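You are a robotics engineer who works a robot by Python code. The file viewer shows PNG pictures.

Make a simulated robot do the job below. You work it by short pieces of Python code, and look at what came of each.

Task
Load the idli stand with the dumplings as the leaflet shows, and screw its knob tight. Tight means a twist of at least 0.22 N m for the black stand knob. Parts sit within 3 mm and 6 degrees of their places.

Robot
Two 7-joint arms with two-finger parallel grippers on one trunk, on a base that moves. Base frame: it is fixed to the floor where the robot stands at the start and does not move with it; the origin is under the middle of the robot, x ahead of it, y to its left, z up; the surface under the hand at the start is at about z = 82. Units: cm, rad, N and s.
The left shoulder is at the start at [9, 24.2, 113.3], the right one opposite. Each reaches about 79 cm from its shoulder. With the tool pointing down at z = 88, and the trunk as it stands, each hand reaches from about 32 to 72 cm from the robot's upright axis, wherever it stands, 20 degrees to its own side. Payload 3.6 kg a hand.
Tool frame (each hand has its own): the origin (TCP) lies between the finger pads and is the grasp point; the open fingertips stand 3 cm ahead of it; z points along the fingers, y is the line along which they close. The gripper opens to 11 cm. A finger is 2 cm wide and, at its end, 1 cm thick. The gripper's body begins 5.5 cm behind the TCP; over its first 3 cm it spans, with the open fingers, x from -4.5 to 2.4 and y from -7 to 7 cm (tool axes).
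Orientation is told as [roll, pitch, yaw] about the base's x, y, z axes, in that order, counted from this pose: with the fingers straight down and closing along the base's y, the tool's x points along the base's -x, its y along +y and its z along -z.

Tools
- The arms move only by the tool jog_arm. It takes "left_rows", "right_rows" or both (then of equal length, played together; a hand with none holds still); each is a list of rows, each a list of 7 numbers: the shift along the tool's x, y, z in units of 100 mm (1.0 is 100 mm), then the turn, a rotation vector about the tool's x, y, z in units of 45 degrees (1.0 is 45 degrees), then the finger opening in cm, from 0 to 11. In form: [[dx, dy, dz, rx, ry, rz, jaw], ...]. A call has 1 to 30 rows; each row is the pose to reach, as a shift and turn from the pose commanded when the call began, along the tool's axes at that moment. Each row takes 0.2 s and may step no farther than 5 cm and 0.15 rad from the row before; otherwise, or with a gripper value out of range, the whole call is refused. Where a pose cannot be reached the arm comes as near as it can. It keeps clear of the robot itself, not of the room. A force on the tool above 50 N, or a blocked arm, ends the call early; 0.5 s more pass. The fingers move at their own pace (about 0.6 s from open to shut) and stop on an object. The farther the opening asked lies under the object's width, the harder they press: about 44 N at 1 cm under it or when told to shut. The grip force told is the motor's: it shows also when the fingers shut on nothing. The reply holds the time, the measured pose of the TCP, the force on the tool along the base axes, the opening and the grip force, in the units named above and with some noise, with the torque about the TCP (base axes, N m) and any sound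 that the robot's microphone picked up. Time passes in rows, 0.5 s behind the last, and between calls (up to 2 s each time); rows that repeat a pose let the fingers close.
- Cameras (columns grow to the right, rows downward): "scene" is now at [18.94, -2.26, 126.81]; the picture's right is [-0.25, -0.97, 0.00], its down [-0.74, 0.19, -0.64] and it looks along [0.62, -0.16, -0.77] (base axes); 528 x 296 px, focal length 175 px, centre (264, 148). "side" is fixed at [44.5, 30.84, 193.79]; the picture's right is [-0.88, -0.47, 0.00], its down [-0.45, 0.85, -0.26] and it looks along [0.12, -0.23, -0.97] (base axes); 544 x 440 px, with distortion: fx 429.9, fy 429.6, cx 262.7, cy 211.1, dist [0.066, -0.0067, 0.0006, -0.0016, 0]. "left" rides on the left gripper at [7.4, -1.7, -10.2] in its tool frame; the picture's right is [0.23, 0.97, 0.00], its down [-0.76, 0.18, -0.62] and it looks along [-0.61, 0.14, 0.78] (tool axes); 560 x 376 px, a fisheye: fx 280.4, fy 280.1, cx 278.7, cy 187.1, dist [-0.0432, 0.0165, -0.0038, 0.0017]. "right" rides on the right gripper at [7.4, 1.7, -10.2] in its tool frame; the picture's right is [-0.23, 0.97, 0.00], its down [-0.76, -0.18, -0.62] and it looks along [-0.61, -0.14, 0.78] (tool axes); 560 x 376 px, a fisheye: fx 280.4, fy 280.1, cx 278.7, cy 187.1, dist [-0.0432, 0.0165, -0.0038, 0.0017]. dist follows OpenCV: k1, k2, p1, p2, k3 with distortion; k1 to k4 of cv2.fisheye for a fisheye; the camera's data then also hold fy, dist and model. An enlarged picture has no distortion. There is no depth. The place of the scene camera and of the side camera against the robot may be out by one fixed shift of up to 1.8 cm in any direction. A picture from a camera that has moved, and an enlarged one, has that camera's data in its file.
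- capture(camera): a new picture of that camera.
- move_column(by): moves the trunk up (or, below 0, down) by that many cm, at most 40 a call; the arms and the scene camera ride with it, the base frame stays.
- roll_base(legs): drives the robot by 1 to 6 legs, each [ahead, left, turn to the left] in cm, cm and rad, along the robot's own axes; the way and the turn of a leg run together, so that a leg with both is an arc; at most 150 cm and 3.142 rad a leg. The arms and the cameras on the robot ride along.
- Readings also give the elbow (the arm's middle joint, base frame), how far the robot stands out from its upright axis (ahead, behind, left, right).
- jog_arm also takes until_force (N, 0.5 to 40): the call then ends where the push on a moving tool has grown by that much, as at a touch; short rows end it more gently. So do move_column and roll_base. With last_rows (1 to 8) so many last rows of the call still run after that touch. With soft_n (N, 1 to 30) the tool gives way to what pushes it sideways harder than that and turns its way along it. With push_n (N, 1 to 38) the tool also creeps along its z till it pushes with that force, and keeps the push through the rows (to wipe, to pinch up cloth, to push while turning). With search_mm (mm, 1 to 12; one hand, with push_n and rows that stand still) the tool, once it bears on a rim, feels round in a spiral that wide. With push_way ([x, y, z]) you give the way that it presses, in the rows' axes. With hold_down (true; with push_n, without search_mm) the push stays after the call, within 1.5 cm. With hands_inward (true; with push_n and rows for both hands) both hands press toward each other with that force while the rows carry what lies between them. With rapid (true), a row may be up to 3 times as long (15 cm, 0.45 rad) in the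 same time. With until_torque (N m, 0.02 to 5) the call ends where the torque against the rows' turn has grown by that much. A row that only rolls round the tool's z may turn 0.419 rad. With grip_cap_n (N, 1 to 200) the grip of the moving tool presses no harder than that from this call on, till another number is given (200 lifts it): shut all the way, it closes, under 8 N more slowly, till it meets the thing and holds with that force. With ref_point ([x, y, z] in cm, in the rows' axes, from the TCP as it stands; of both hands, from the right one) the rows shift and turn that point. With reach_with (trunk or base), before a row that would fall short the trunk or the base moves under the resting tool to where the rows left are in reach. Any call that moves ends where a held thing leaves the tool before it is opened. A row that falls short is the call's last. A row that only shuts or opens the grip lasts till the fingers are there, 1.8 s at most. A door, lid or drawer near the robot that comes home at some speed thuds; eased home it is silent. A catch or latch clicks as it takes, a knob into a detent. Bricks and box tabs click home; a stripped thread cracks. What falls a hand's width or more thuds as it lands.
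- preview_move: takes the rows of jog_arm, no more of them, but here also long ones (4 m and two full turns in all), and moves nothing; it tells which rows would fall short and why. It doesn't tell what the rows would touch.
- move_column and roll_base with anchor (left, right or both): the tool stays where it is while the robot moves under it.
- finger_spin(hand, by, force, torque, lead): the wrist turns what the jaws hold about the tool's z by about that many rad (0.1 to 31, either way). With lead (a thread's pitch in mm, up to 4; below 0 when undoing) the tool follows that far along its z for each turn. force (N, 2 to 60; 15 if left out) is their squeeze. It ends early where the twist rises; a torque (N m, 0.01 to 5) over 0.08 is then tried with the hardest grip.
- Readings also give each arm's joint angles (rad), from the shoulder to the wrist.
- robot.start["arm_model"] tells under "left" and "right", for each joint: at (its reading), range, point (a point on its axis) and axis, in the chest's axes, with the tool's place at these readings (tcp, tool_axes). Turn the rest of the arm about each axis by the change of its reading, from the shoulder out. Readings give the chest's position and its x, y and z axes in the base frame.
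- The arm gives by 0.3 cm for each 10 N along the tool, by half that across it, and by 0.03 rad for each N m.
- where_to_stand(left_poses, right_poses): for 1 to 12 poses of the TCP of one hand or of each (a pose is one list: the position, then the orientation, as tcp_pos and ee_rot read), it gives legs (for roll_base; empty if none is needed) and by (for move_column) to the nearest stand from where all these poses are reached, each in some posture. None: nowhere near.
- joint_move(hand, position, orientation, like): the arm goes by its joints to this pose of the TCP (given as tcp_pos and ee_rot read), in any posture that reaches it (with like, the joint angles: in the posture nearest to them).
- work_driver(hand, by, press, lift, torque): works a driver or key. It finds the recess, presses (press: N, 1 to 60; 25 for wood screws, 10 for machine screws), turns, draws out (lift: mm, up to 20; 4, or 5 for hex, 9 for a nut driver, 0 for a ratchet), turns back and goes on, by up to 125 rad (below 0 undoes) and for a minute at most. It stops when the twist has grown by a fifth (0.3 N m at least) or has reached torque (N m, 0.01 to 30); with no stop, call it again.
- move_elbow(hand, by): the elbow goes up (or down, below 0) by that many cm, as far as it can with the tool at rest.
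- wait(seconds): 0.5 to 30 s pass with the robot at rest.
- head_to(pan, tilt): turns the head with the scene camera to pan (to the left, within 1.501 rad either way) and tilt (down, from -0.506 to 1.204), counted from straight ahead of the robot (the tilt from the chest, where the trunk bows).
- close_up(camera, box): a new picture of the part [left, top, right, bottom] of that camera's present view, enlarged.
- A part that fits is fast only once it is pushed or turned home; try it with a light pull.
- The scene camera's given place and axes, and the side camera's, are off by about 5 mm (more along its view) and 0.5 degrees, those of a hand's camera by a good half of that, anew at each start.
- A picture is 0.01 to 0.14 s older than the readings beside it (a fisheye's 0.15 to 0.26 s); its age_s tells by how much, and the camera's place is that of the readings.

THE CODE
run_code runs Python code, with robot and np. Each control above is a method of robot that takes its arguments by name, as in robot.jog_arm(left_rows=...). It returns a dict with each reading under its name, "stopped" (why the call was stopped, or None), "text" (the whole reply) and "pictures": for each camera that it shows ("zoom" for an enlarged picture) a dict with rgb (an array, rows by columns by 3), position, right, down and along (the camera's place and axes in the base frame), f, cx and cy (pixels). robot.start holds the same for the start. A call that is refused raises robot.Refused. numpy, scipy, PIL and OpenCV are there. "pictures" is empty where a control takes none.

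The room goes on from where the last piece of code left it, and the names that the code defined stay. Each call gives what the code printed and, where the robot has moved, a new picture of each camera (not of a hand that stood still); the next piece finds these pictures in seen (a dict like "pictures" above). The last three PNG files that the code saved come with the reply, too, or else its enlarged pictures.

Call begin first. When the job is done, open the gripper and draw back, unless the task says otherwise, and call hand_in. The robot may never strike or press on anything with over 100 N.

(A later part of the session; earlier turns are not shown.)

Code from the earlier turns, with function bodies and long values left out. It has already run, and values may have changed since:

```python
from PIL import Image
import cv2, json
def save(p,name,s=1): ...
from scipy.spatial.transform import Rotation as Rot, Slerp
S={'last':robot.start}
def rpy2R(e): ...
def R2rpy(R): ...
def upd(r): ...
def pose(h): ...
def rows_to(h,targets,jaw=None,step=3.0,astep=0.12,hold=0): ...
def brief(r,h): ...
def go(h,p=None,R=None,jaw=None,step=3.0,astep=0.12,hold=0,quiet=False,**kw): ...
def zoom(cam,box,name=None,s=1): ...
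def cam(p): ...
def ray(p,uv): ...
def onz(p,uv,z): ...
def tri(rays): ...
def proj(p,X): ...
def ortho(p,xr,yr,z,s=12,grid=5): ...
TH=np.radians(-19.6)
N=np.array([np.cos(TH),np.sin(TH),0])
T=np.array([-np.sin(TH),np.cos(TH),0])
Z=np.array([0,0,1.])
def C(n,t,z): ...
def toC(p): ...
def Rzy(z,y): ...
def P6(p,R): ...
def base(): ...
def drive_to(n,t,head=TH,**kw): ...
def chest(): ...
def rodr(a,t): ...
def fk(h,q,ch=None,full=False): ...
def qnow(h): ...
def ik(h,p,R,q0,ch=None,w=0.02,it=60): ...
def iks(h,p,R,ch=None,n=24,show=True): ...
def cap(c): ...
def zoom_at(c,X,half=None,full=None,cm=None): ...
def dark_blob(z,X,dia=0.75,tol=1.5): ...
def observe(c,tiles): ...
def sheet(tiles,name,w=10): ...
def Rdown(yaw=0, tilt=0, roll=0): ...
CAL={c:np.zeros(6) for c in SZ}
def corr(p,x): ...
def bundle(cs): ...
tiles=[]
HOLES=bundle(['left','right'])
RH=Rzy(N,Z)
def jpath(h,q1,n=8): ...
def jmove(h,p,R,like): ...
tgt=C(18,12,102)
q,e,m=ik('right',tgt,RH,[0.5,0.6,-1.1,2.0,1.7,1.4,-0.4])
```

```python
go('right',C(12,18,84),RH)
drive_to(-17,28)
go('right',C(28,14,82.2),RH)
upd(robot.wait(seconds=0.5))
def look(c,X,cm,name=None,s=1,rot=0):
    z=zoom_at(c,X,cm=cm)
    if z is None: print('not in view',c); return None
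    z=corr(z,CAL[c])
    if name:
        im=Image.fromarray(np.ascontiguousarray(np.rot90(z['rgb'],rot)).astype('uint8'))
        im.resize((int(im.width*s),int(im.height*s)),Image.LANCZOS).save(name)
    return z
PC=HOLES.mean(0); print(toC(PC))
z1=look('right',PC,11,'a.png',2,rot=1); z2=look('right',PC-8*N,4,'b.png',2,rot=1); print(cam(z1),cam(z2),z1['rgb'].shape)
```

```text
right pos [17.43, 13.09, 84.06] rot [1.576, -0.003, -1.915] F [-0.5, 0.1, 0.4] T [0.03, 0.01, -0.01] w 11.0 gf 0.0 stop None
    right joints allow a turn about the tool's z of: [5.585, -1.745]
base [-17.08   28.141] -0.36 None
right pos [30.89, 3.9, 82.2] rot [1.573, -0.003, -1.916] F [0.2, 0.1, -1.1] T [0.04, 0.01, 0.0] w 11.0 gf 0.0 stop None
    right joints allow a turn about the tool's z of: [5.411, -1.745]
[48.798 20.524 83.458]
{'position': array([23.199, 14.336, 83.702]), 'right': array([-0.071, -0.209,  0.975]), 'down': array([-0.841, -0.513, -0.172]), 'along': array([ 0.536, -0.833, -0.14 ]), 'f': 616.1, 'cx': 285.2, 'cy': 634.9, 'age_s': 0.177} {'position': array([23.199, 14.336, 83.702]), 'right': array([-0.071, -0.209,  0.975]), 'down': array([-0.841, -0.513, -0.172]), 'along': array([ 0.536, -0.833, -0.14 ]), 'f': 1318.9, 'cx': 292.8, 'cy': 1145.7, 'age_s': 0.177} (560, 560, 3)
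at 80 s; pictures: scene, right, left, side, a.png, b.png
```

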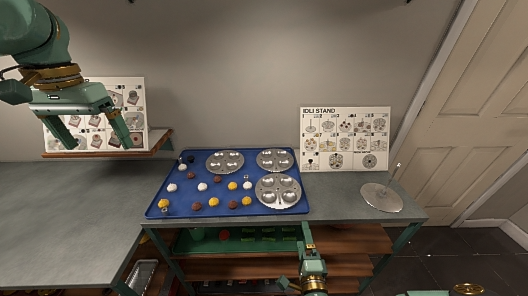

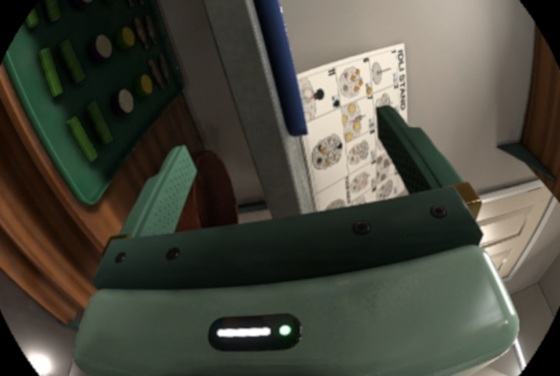

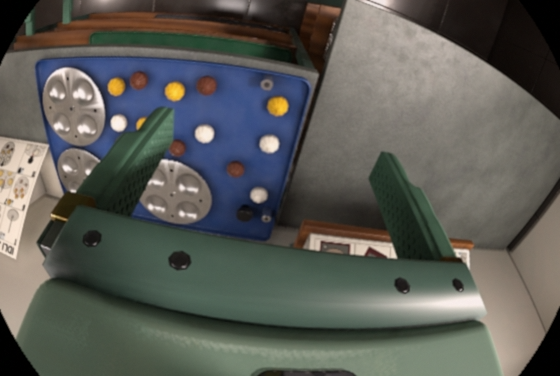

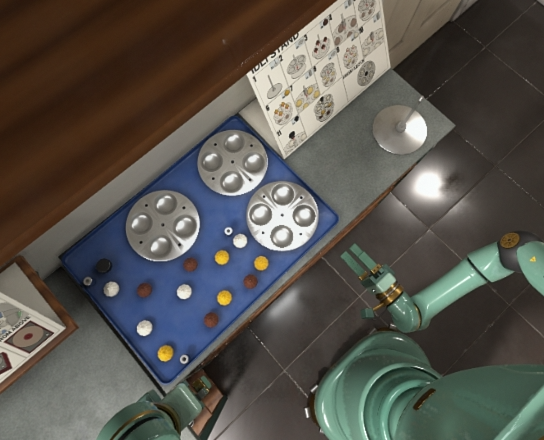

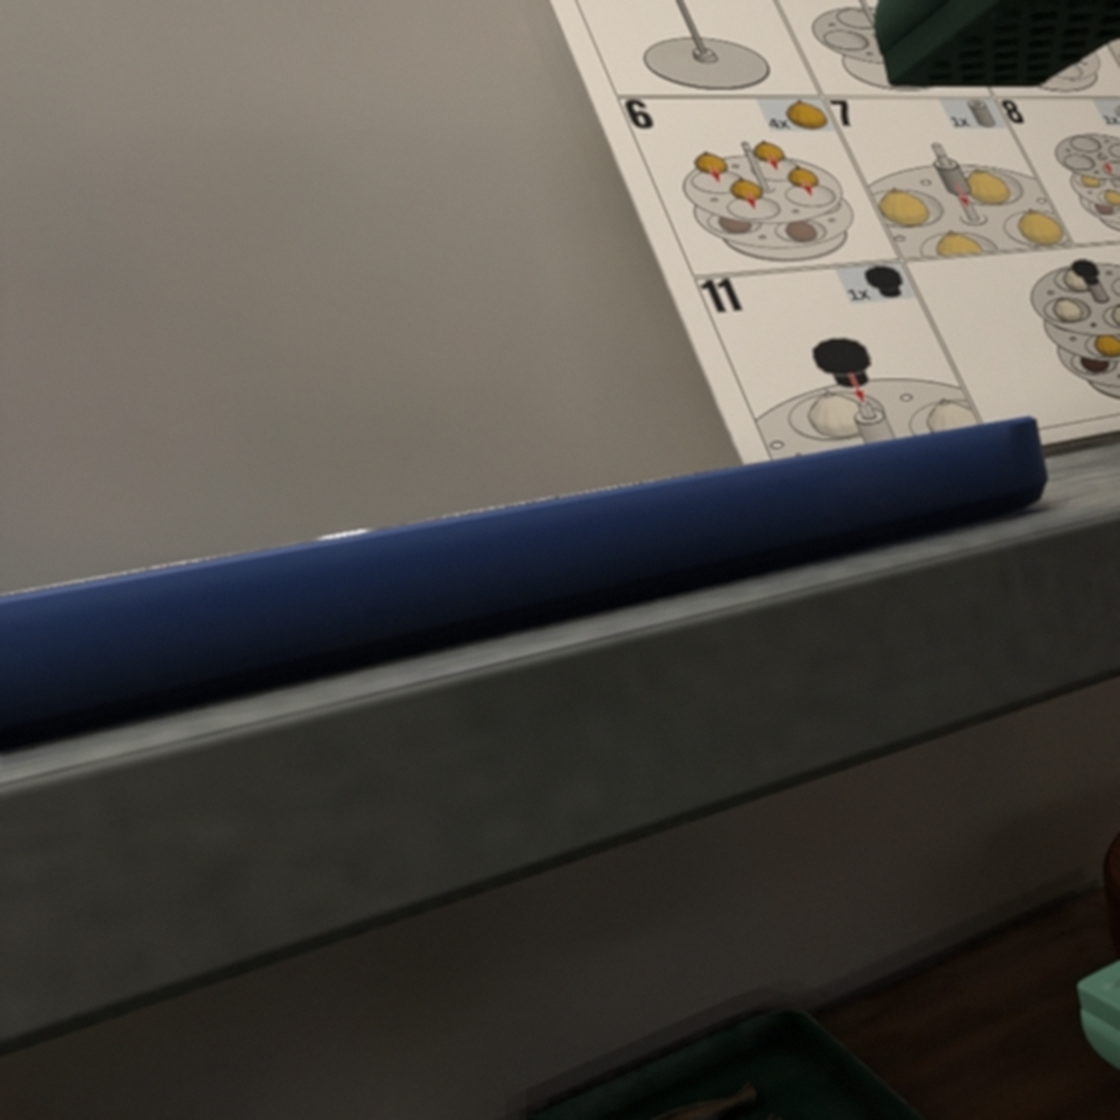

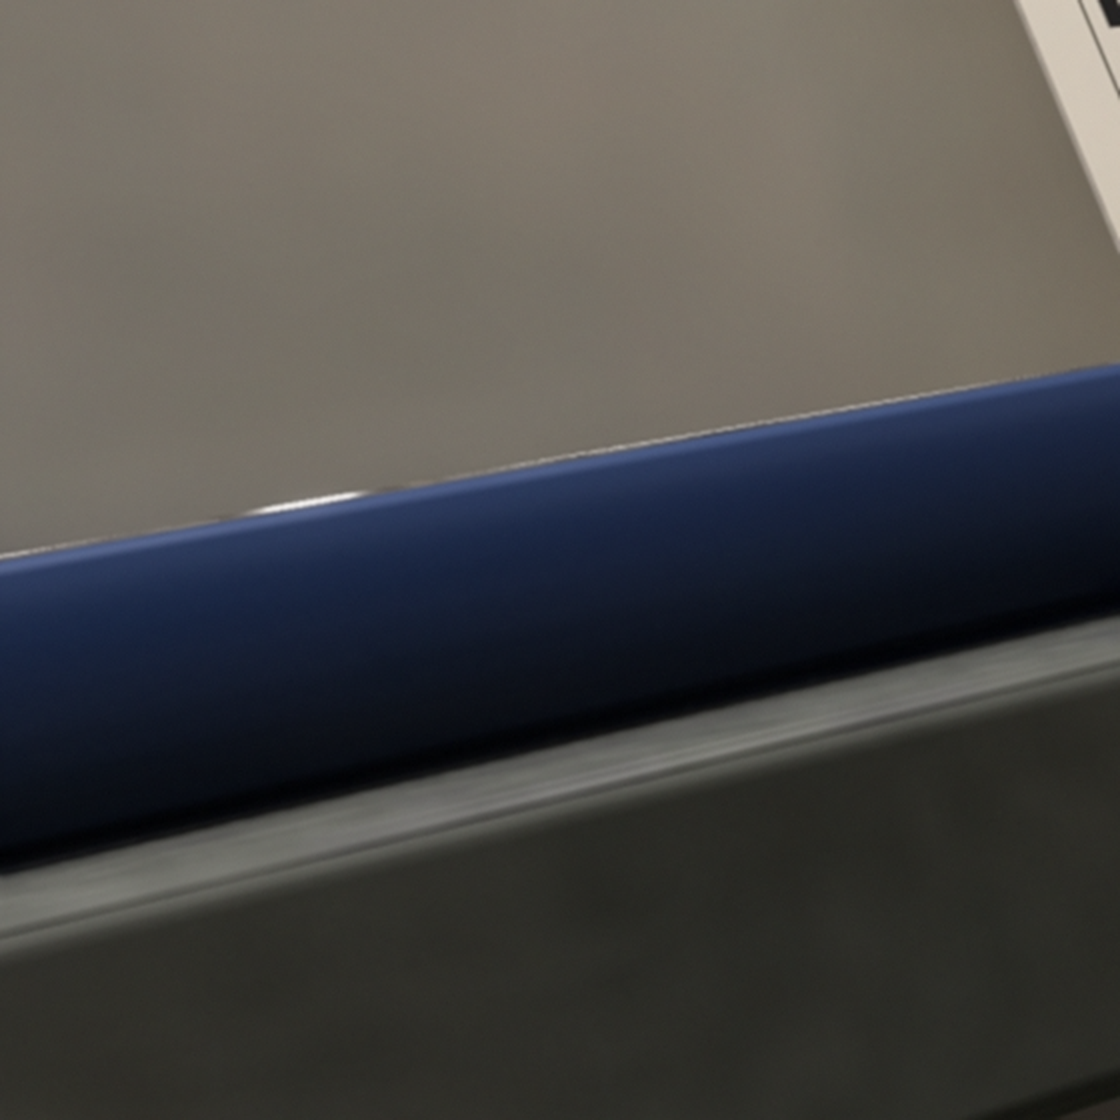

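```python
def unrot(z,xy,s,rot=0):
    x,y=(np.array(xy,float)+0.5)/s-0.5; H,W=z['rgb'].shape[:2]
    for k in range(rot%4):
        pass
    if rot%4==0: return np.array([x,y])
    if rot%4==1: return np.array([W-1-y,x])
    if rot%4==2: return np.array([W-1-x,H-1-y])
    return np.array([y,H-1-x])
def on_plane(p,uv,nrm,d0):
    o,d=ray(p,uv); return o+d*(d0-o@nrm)/(d@nrm)
for xy,n0 in (((560,455),37.3),((560,735),37.6),((560,800),35.5)):
    print(xy,toC(on_plane(z2,unrot(z2,xy,2,1),N,n0)))
def vview(c,X,cm,name=None,px=900,up=Z,z=None):
    # upright virtual pinhole view aimed at X
    z=z or look(c,X,cm*1.3)
    if z is None: return None
    a=np.array(X)-z['position']; D=np.linalg.norm(a); a/=D; r=np.cross(a,up); r/=np.linalg.norm(r); d=np.cross(a,r)
    v={'position':z['position'],'right':r,'down':d,'along':a,'f':px/2/cm*D,'cx':px/2,'cy':px*0.75/2}
    U,V=np.meshgrid(np.arange(px),np.arange(int(px*0.75)))
    P=z['position']+a+((U.ravel()-v['cx'])/v['f'])[:,None]*r+((V.ravel()-v['cy'])/v['f'])[:,None]*d
    uv=proj(z,P).reshape(*U.shape,2).astype('float32')
    v['rgb']=cv2.remap(np.ascontiguousarray(z['rgb']).astype('uint8'),uv[...,0],uv[...,1],cv2.INTER_CUBIC)
    if name: Image.fromarray(v['rgb']).save(name)
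    return v
go('right',C(28,24,87.5),Rzy(N+0.3*T,Z)); upd(robot.wait(seconds=0.5))
v1=vview('right',PC,12,'a.png'); v2=vview('right',C(69,45.6,83),12,'b.png'); v3=vview('right',C(50,36,83),10,'c.png')
```

```text
(560, 455) [37.3   19.439 83.733]
(560, 735) [37.6   19.816 81.947]
(560, 800) [35.5   20.05  81.754]
right pos [34.54, 13.22, 87.41] rot [1.569, 0.001, -1.622] F [0.0, -0.2, 0.3] T [-0.02, 0.03, 0.03] w 11.0 gf 0.0 stop None
    right joints allow a turn about the tool's z of: [5.934, -1.396]
not in view right
at 82 s; pictures: scene, right, side, a.png, c.png
```

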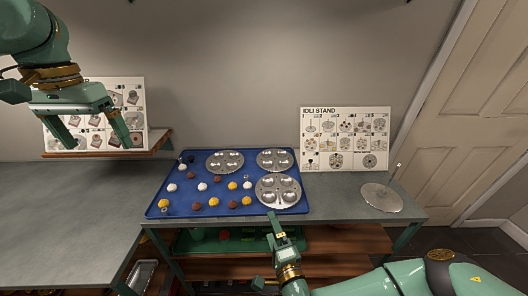

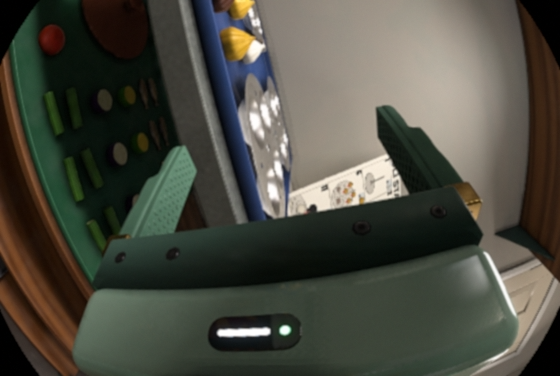

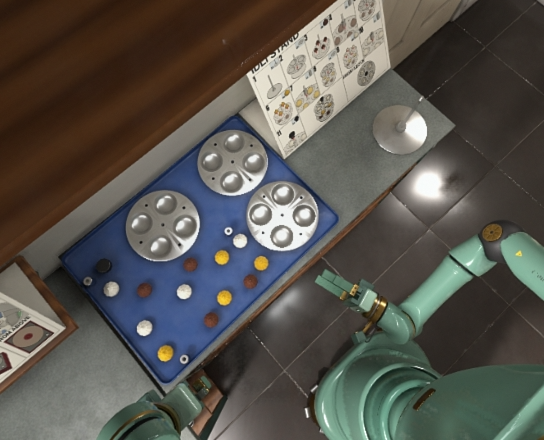

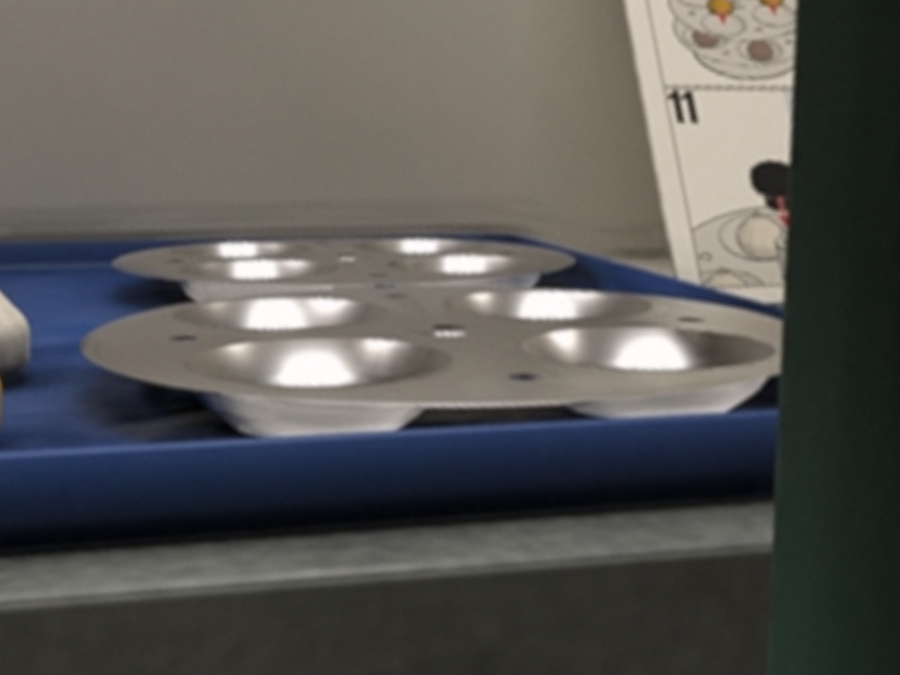

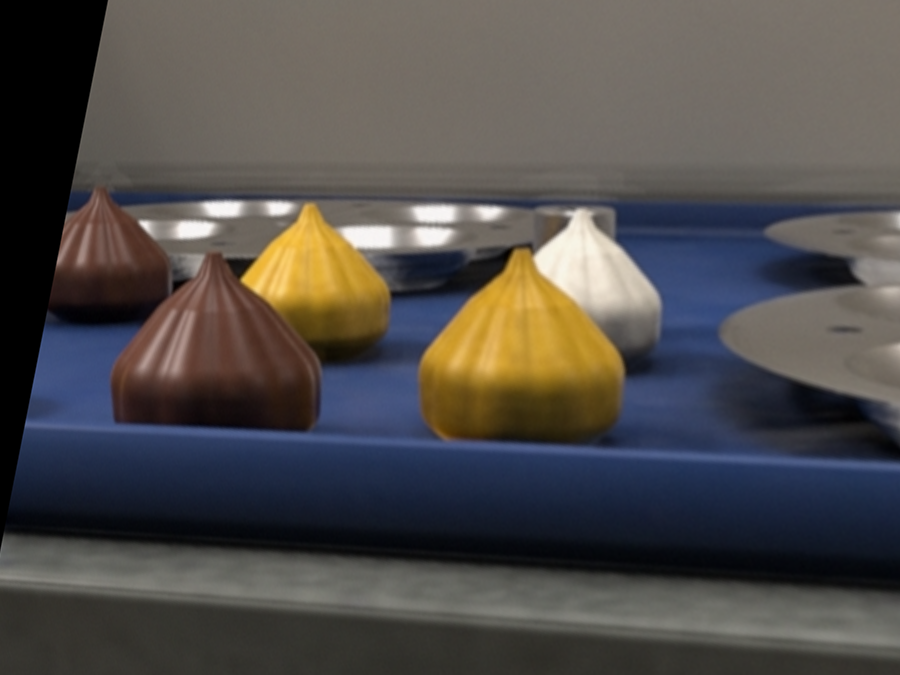

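```python
go('right',C(22,18,92),RH)
upd(robot.move_column(by=-8))
go('right',C(22,18,87),RH)
drive_to(-9,26)
go('left',C(56,24,100),Rdown(0)); upd(robot.wait(seconds=0.5))
def oview(c,X,cm,name=None,s=None,z=None,grid=None,marks=()):
    # top-down rectified view in counter axes (n up, t left) on the plane z=X[2]
    X=np.array(X,float); z=z or look(c,X,cm*1.1)
    if z is None: return None
    s=s or 400/cm; k=int(2*cm*s); a=(k/2-np.arange(k))/s
    Tt,Nn=np.meshgrid(a,a); P=X+Nn.ravel()[:,None]*N+Tt.ravel()[:,None]*T
    uv=proj(z,P).reshape(k,k,2).astype('float32')
    im=cv2.remap(np.ascontiguousarray(z['rgb']).astype('uint8'),uv[...,0],uv[...,1],cv2.INTER_CUBIC)
    o={'rgb':im.copy(),'X':X,'s':s,'k':k,'cam':z}
    c0=toC(X)
    if grid:
        for n in np.arange(np.ceil((c0[0]-cm)/grid)*grid,c0[0]+cm,grid):
            r=int(round(k/2-(n-c0[0])*s)); cv2.putText(im,'%g'%n,(0,r+4),0,0.4,(0,255,0))
            for t in np.arange(np.ceil((c0[1]-cm)/grid)*grid,c0[1]+cm,grid):
                cv2.drawMarker(im,(int(round(k/2-(t-c0[1])*s)),r),(0,255,0),cv2.MARKER_CROSS,5)
        for t in np.arange(np.ceil((c0[1]-cm)/grid)*grid,c0[1]+cm,grid): cv2.putText(im,'%g'%t,(int(k/2-(t-c0[1])*s)-8,10),0,0.4,(0,255,0))
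    for (m,rad) in marks:
        d=toC(m)-c0; cv2.circle(im,(int(round((k/2-d[1]*s)*16)),int(round((k/2-d[0]*s)*16))),int(rad*s*16),(255,0,0),1,cv2.LINE_AA,4)
    o['im']=im
    if name: Image.fromarray(im).save(name)
    return o
def o2p(o,uv): return o['X']+N*(o['k']/2-uv[1])/o['s']+T*(o['k']/2-uv[0])/o['s']
o=oview('left',PC+[0,0,0.06]+2*N,15,'a.png',s=32,grid=2,marks=[(PC,9.5)])
print(toC(pose('right')[0]),qnow('right'),qnow('left'))
```

```text
right pos [26.97, 9.6, 92.23] rot [1.566, 0.0, -1.904] F [-0.2, 0.2, -0.2] T [0.02, 0.0, 0.0] w 11.0 gf 0.1 stop None
    right joints allow a turn about the tool's z of: [6.109, -1.571]
right pos [26.85, 9.77, 86.86] rot [1.575, 0.0, -1.916] F [0.3, 0.2, 1.6] T [0.01, 0.0, 0.0] w 11.0 gf 0.0 stop None
    right joints allow a turn about the tool's z of: [6.283, -1.396]
base [-9.159 26.11 ] -0.359 None
left pos [60.55, 6.0, 100.61] rot [-0.003, 0.004, -0.345] F [-0.3, -0.4, 0.7] T [-0.03, 0.0, 0.04] w 11.0 gf 0.1 stop None
    left hand out of reach, approached as far as the arm can: row 14 (row 14: the arm is stretched; short by 2.5 cm and 0.0 rad) | left joints allow a turn about the tool's z of: [4.189, -1.745]
[30.002 16.118 86.76 ] [ 0.476  0.562 -1.454  2.18  -0.667 -1.782 -2.663] [ 1.887 -0.302 -1.805  0.199  2.525 -2.005  1.176]
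at 92 s; pictures: scene, right, left, side, a.png
```

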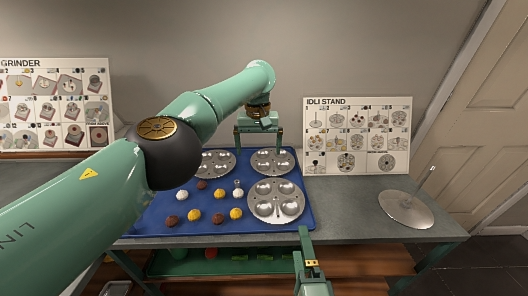

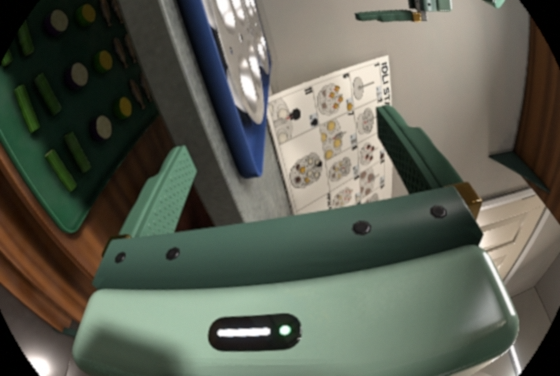

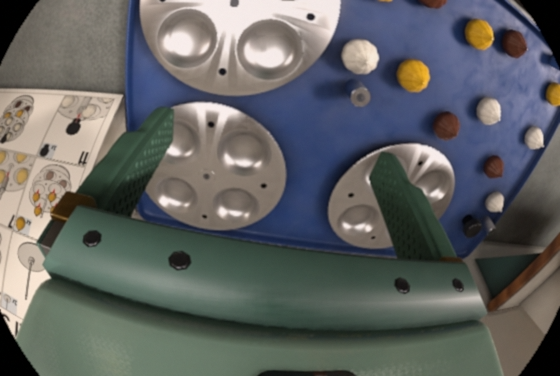

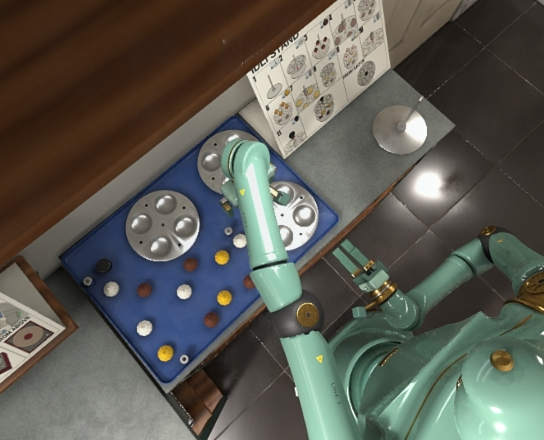

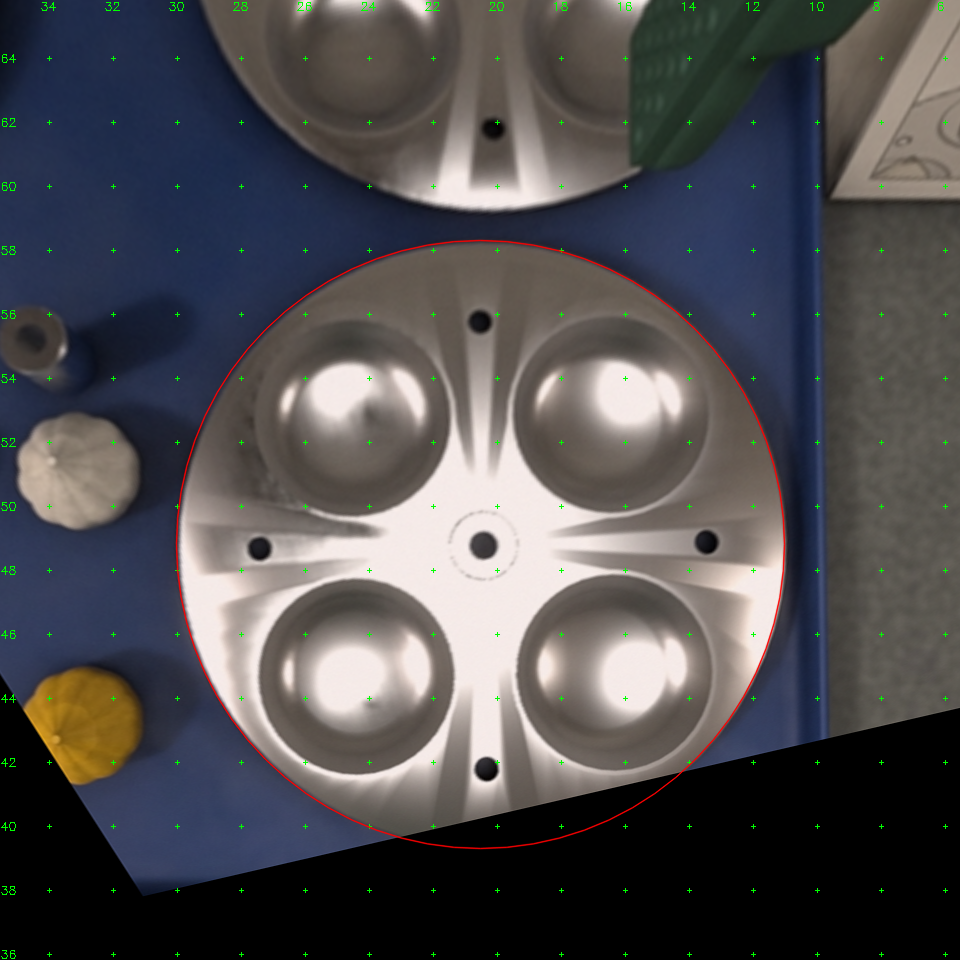

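```python
def Rh(yaw=0,down=0,roll=0):
    a=TH+np.radians(yaw); d=np.array([np.cos(a),np.sin(a),0]); t=np.radians(down)
    return Rzy(d*np.cos(t)-Z*np.sin(t),Z)@Rot.from_euler('z',np.radians(roll)).as_matrix()
go('right',C(27,22,90),Rh(0,10),jaw=2.5)
go('left',C(52,26,97),Rdown(0),jaw=0,grip_cap_n=10)
drive_to(-5.5,23)
go('left',C(57.7,20.5,88.5),Rdown(0)); go('right',C(32,20.5,87.5),Rh(0,10))
r=upd(robot.wait(seconds=1)); brief(r,'left'); print(toC(pose('left')[0]),toC(pose('right')[0]),qnow('left'),qnow('right'))
vview('right',C(57,20.5,84),7,'a.png'); look('side',C(55,20.5,84),10,'b.png',1.5); look('scene',C(50,20.5,84),14,'c.png',2);
```

```text
right pos [33.4, 6.68, 87.65] rot [1.531, 0.0, -1.914] F [-0.2, 0.5, -1.1] T [0.0, -0.01, -0.05] w 2.54 gf 0.0 stop None
    right hand out of reach, approached as far as the arm can: row 1 (row 1: the arm would meet the robot's body; short by 0.6 cm and 0.017 rad) | right joints allow a turn about the tool's z of: [4.712, -1.222]
left pos [57.61, 7.15, 97.3] rot [-0.003, -0.004, -0.344] F [0.5, -0.3, -0.1] T [0.0, 0.01, 0.04] w 9.49 gf 0.0 stop None
    left joints allow a turn about the tool's z of: [4.712, -1.745]
base [-5.314 23.032] -0.358 None
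left pos [61.23, 0.38, 88.64] rot [-0.002, 0.0, -0.343] F [-0.2, -0.2, 0.1] T [0.02, 0.04, 0.0] w 2.29 gf 0.1 stop None
    left joints allow a turn about the tool's z of: [4.189, -1.92]
right pos [35.93, 2.46, 87.58] rot [1.531, 0.002, -1.914] F [-0.1, 0.3, -0.3] T [-0.02, -0.03, 0.01] w 2.54 gf 0.0 stop None
    right hand out of reach, approached as far as the arm can: row 1 (row 1: the arm would meet the robot's body; short by 2.0 cm and 0.052 rad) | right joints allow a turn about the tool's z of: [4.712, -1.222]
left pos [61.17, 0.36, 88.47] rot [0.0, 0.006, -0.344] F [0.9, 0.4, 0.0] T [0.0, 0.01, -0.01] w 0.01 gf 9.9 stop None
[57.505 20.859 88.47 ] [33.035 14.396 87.58 ] [ 1.672 -0.29  -1.754  0.304  2.231 -1.737  1.141] [ 0.459  0.511 -1.445  2.218 -0.616 -1.817 -2.735]
at 101 s; pictures: scene, right, left, side, a.png, b.png, c.png
```

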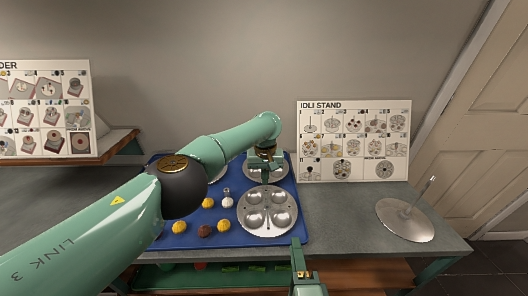

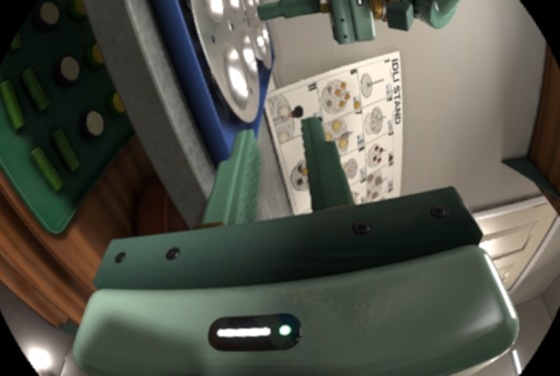

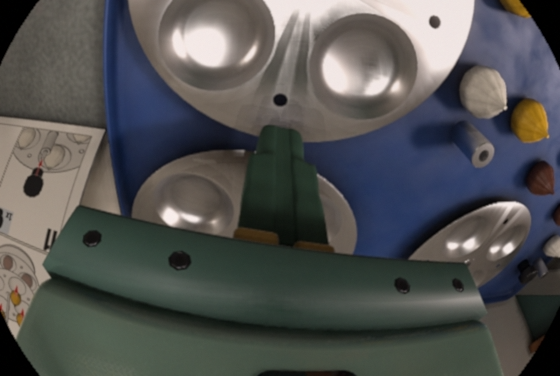

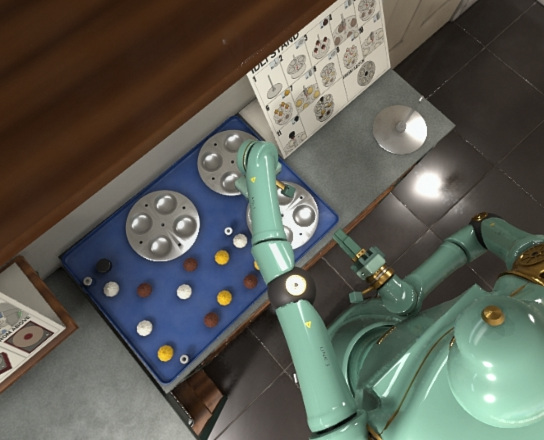

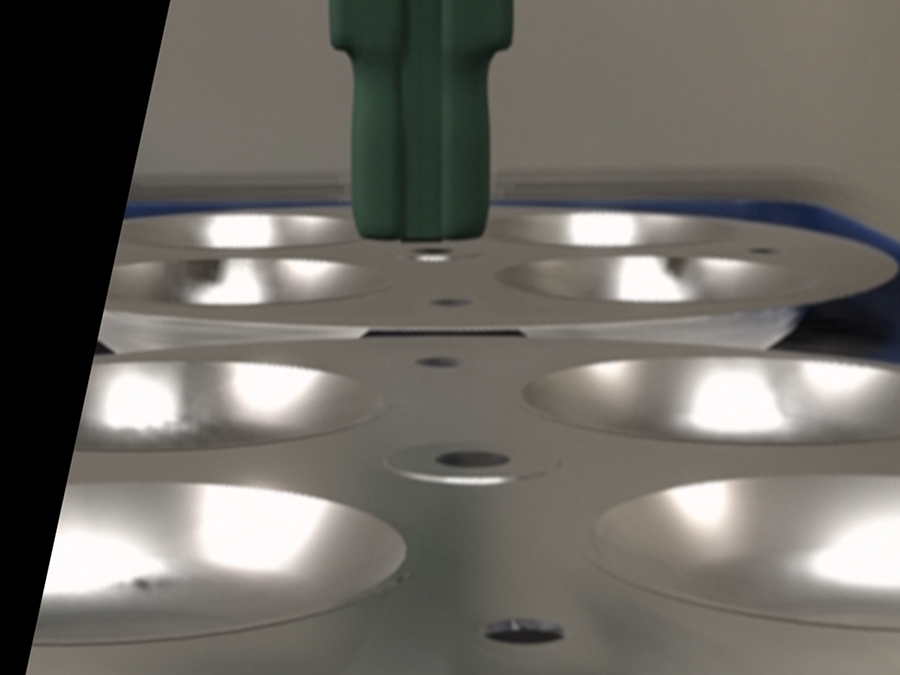

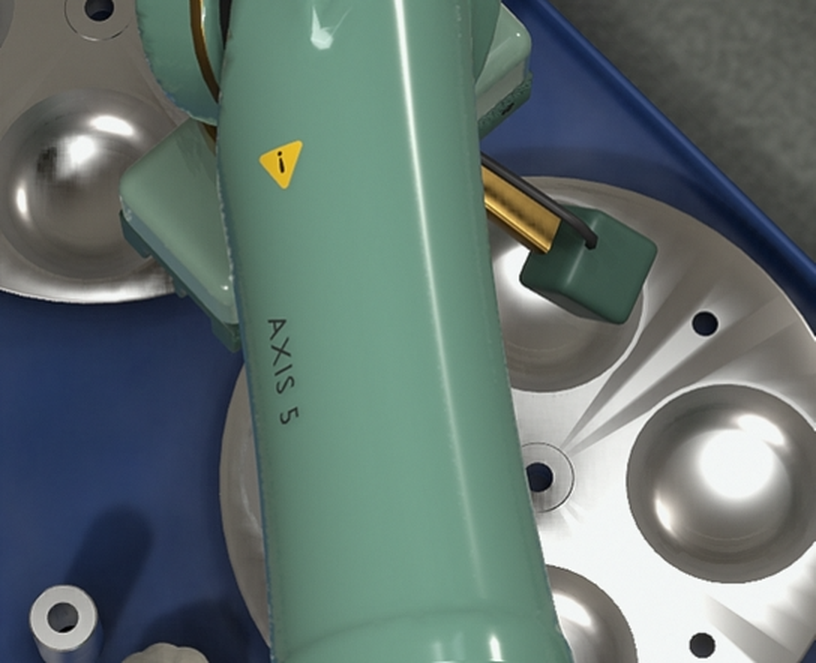

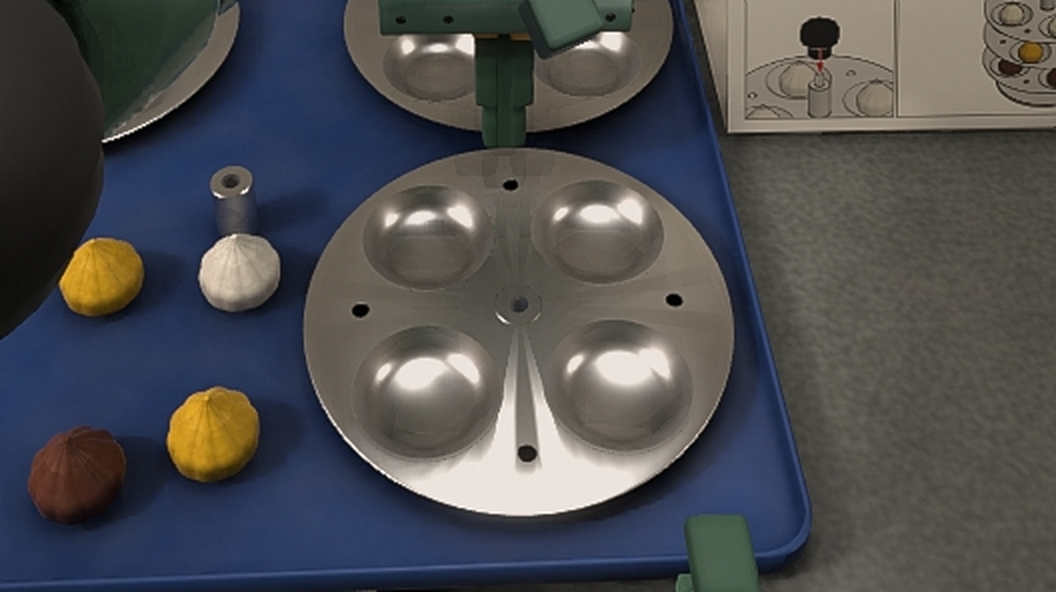

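```python
def meas(h,n=3):
    ps=[];Rs=[];Fs=[];Ts=[]
    for i in range(n):
        r=upd(robot.wait(seconds=0.5)); p,R=pose(h); ps.append(p);Rs.append(R);Fs.append(r[h+'_wrist_force']);Ts.append(r[h+'_torque'])
    p=np.mean(ps,0); R=Rot.from_matrix(np.array(Rs)).mean().as_matrix()
    S['last'][h+'_tcp_pos']=list(p); S['last'][h+'_ee_rot']=list(R2rpy(R)); S['F']=np.mean(Fs,0); S['T']=np.mean(Ts,0)
    return p,R
def goto(h,p,R=None,tol=0.06,atol=0.006,tries=3,**kw):
    R=pose(h)[1] if R is None else R
    r=go(h,p,R,quiet=True,**kw)
    for i in range(tries+1):
        if r['stopped'] or 'out of reach' in r['text']: brief(r,h); return False
        pm,Rm=meas(h,2); e=np.linalg.norm(pm-p); a=Rot.from_matrix(Rm.T@R).magnitude()
        if (e<tol and a<atol) or i==tries: break
        r=go(h,p,R,quiet=True,**{k:v for k,v in kw.items() if k=='until_force'})
    print(h,'at',toC(pm),'err %.2f cm %.3f rad'%(e,a),'F',toC(S['F']).round(1),'w',S['last'][h+'_grip_width']); return True
go('left',C(54,22,96),Rdown(0),quiet=True)
drive_to(-10,25,TH-np.radians(18))
goto('left',C(57.7,20.5,88.5),Rdown(0))
print(robot.preview_move(right_rows=rows_to('right',[(C(33,20.5,87.5),Rh(0,10)),(C(39,20.5,86.2),Rh(0,10)),(C(39,20.5,92),Rh(0,0))]))['text'])
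goto('right',C(33,20.5,87.5),Rh(0,10)); print(qnow('left'),qnow('right'))
```

```text
base [-10.282  24.851] -0.655 None
left at [57.62  20.491 88.565] err 0.10 cm 0.006 rad F [-0.6 -0.1 -0.1] w 0.01
right hand would fall short: row 1, 2, 3, 4, 5, 6 (row 1: the arm would meet the robot's body; short by 1.0 cm and 0.017 rad; another posture of the arm reaches the last pose; with reach_with the robot looks for a place from which the rows are in reach)
right pos [26.4, -1.28, 87.73] rot [1.511, 0.002, -2.171] F [0.4, -0.1, -1.3] T [-0.01, -0.04, -0.02] w 2.54 gf 0.0 stop None
    right hand out of reach, approached as far as the arm can: row 1 (row 1: the arm would meet the robot's body; short by 0.5 cm and 0.017 rad) | right joints allow a turn about the tool's z of: [2.269, 0.0]
[ 1.712  0.23  -1.765  0.764  2.187 -1.674  1.349] [ 0.239  0.398 -1.204  2.183 -0.799 -1.48  -2.998]
at 112 s; pictures: scene, right, left, side
```

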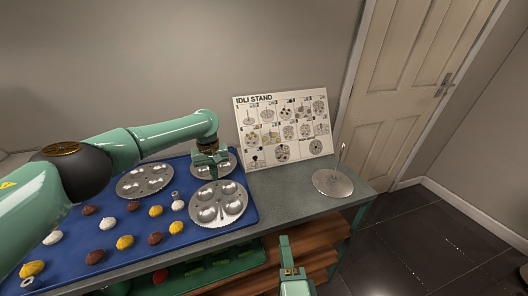

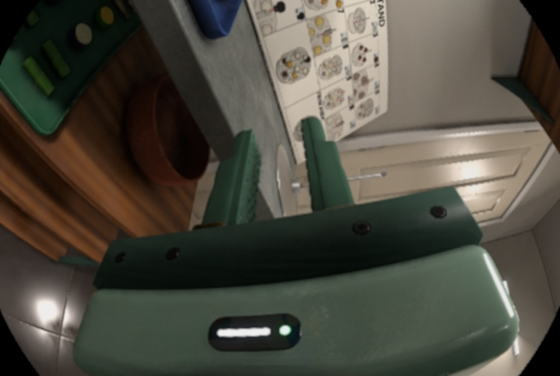

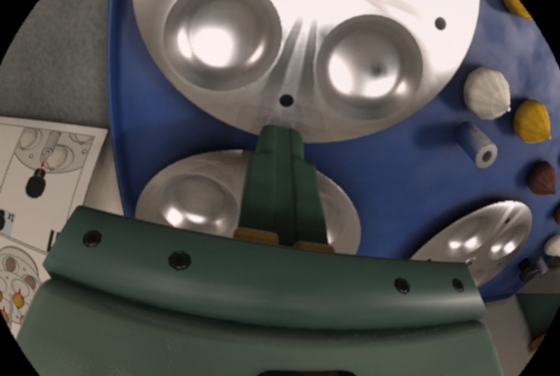

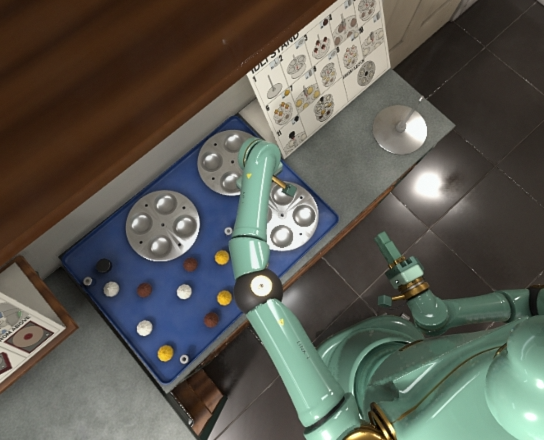

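```python
p,R=pose('right'); print(toC(p))
def pv(h,tg,**k): 
    rows=rows_to(h,tg,**k)
    if len(rows)>30: rows=rows_to(h,tg,step=10,astep=0.4)
    print(len(rows),robot.preview_move(**{h+'_rows':rows})['text'])
pv('right',[(p+5*R[:,2],R)])
pv('right',[(p+5*R[:,2],R),(C(33,20.5,87.5),Rh(0,10)),(C(39,20.5,86.2),Rh(0,10))])
pv('right',[(p+5*R[:,2],R),(p+5*R[:,2]+5*Z,Rh(-15,5,90)),(C(31,8,92),Rh(0,5,179)),(C(33,20.5,87.5),Rh(0,10,180)),(C(39,20.5,86.2),Rh(0,10,180))])
pv('right',[(p+5*R[:,2],R),(p+5*R[:,2]+5*Z,Rh(-15,5,-90)),(C(31,8,92),Rh(0,5,-179)),(C(33,20.5,87.5),Rh(0,10,180)),(C(39,20.5,86.2),Rh(0,10,180))])
for ro in(0,180): iks('right',C(35,20.5,87),Rh(0,10,ro),n=16); print()
```

```text
[25.3   7.65 87.73]
2 every row is in reach
10 every row is in reach
12 right hand would fall short: row 10 (row 10: the arm would meet the robot's body; short by 2.3 cm and 0.017 rad; another posture of the arm reaches the last pose; with reach_with the robot looks for a place from which the rows are in reach)
12 right hand would fall short: row 6, 7, 8, 9 (row 6: joint 6, 7 at its end (1 is at the shoulder); short by 0.4 cm and 0.279 rad; another posture of the arm reaches the last pose; with reach_with the robot looks for a place from which the rows are in reach)
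  q [ 0.871  0.118 -1.611  1.849  1.934  1.689 -0.644] margin 0.52 elbow [ 9. -8. 90.] wrist [16. 21. 90.]
  q [ 1.172  0.062 -1.895  1.849  0.144 -1.942 -2.369] margin 0.46 elbow [15. -8. 96.] wrist [16. 21. 90.]
  q [ 0.404  0.032 -1.172  1.849  1.885  1.217 -0.839] margin 0.43 elbow [-1. -2. 84.] wrist [16. 21. 90.]

  q [ 0.797  0.119 -1.541  1.849 -0.254 -1.621  0.292] margin 0.52 elbow [ 8. -7. 88.] wrist [16. 20. 90.]
  q [ 0.358  0.012 -1.128  1.849  1.885  1.164  2.282] margin 0.41 elbow [-2. -1. 84.] wrist [16. 20. 90.]
  q [ 0.352  0.009 -1.123  1.849 -0.625 -1.157 -0.231] margin 0.41 elbow [-3. -0. 83.] wrist [16. 20. 90.]
at 112 s; pictures: scene, side
```

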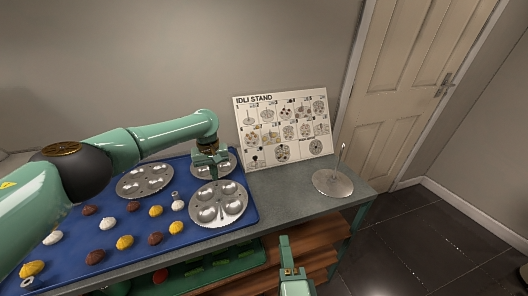

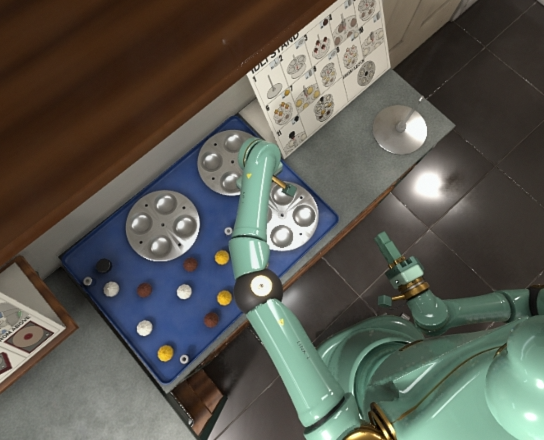

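```python
go('right',p+5*R[:,2],R,quiet=True)
goto('right',C(34,20.45,87.5),Rh(0,10)); print(qnow('right'))
goto('left',C(57.7,20.5,87.0),Rdown(0))
r=go('left',C(57.7,20.5,86.2),Rdown(0),step=0.1,until_force=4); print(toC(pose('left')[0]))
meas('left'); print(toC(pose('left')[0]),toC(S['F']))
vview('right',C(50,20.5,84),9,'a.png');
```

```text
right at [33.974 20.494 87.47 ] err 0.06 cm 0.007 rad F [ 0.5 -0.3 -0.4] w 2.54
[ 0.878  0.122 -1.637  1.887 -0.159 -1.752 -2.731]
left at [57.582 20.313 87.145] err 0.26 cm 0.003 rad F [ 0.5 -0.4  0.1] w 0.01
left pos [61.1, -0.17, 86.7] rot [-0.003, 0.0, -0.343] F [0.4, 0.7, 1.4] T [0.03, -0.06, -0.02] w 0.01 gf 9.7 stop stopped in row 6 (left hand): the force on the tool changed by as much as was asked; the commanded pose now lies on the row's line, as far along as the tool got
    left joints allow a turn about the tool's z of: [4.363, -1.745] | stopped in row 6 (left hand): the force on the tool changed by as much as was asked; the commanded pose now lies on the row's line, as far along as the tool got
[57.617 20.336 86.7  ]
[57.607 20.333 86.7  ] [0.521 0.822 1.933]
at 130 s; pictures: scene, right, left, side, a.png
```

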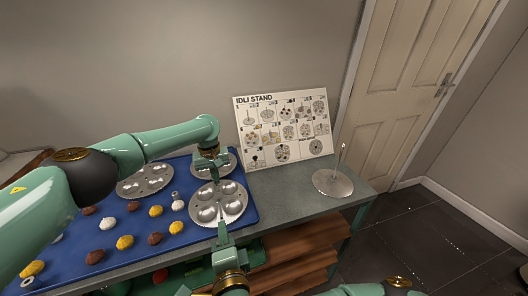

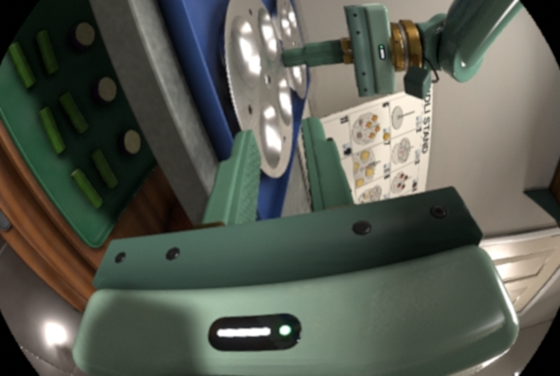

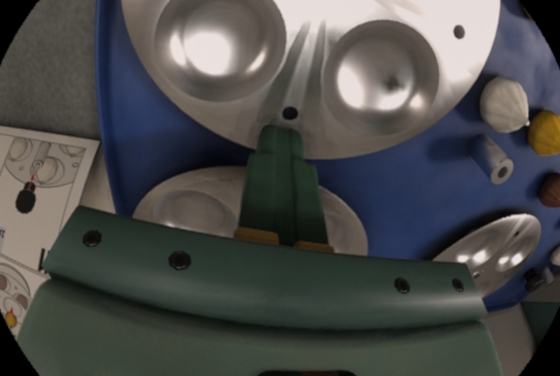

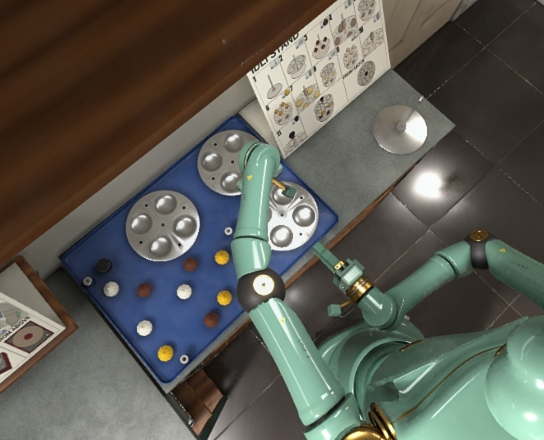

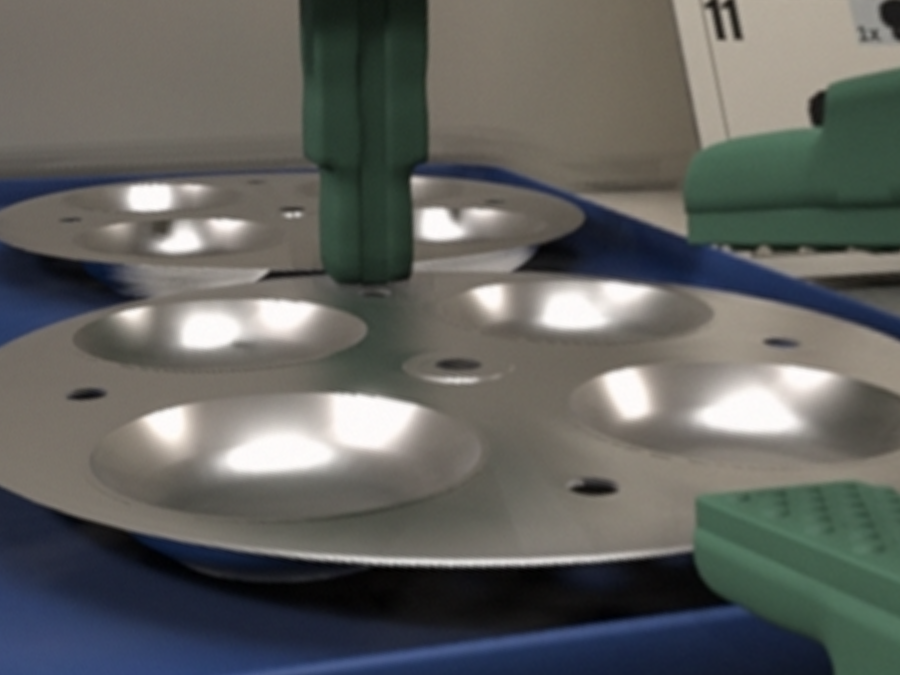

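```python
def rel(h,d,R=None,**kw):
    p,Rr=pose(h); return go(h,p+np.array(d,float),R,**kw)
r=rel('left',[0,0,-0.7],step=0.07,until_force=10)
meas('left'); print(toC(pose('left')[0]),toC(S['F']))
vview('right',C(45,20.5,85),9,'a.png'); look('scene',C(49,20.5,84),12,'c.png',2);
```

```text
left pos [61.16, -0.26, 86.37] rot [-0.003, -0.001, -0.345] F [1.7, -0.7, 6.0] T [0.03, 0.0, -0.02] w 0.01 gf 9.8 stop None
    left joints allow a turn about the tool's z of: [4.363, -1.745]
[57.694 20.268 86.37 ] [ 1.753 -0.154  5.333]
at 134 s; pictures: scene, left, side, a.png, c.png
```

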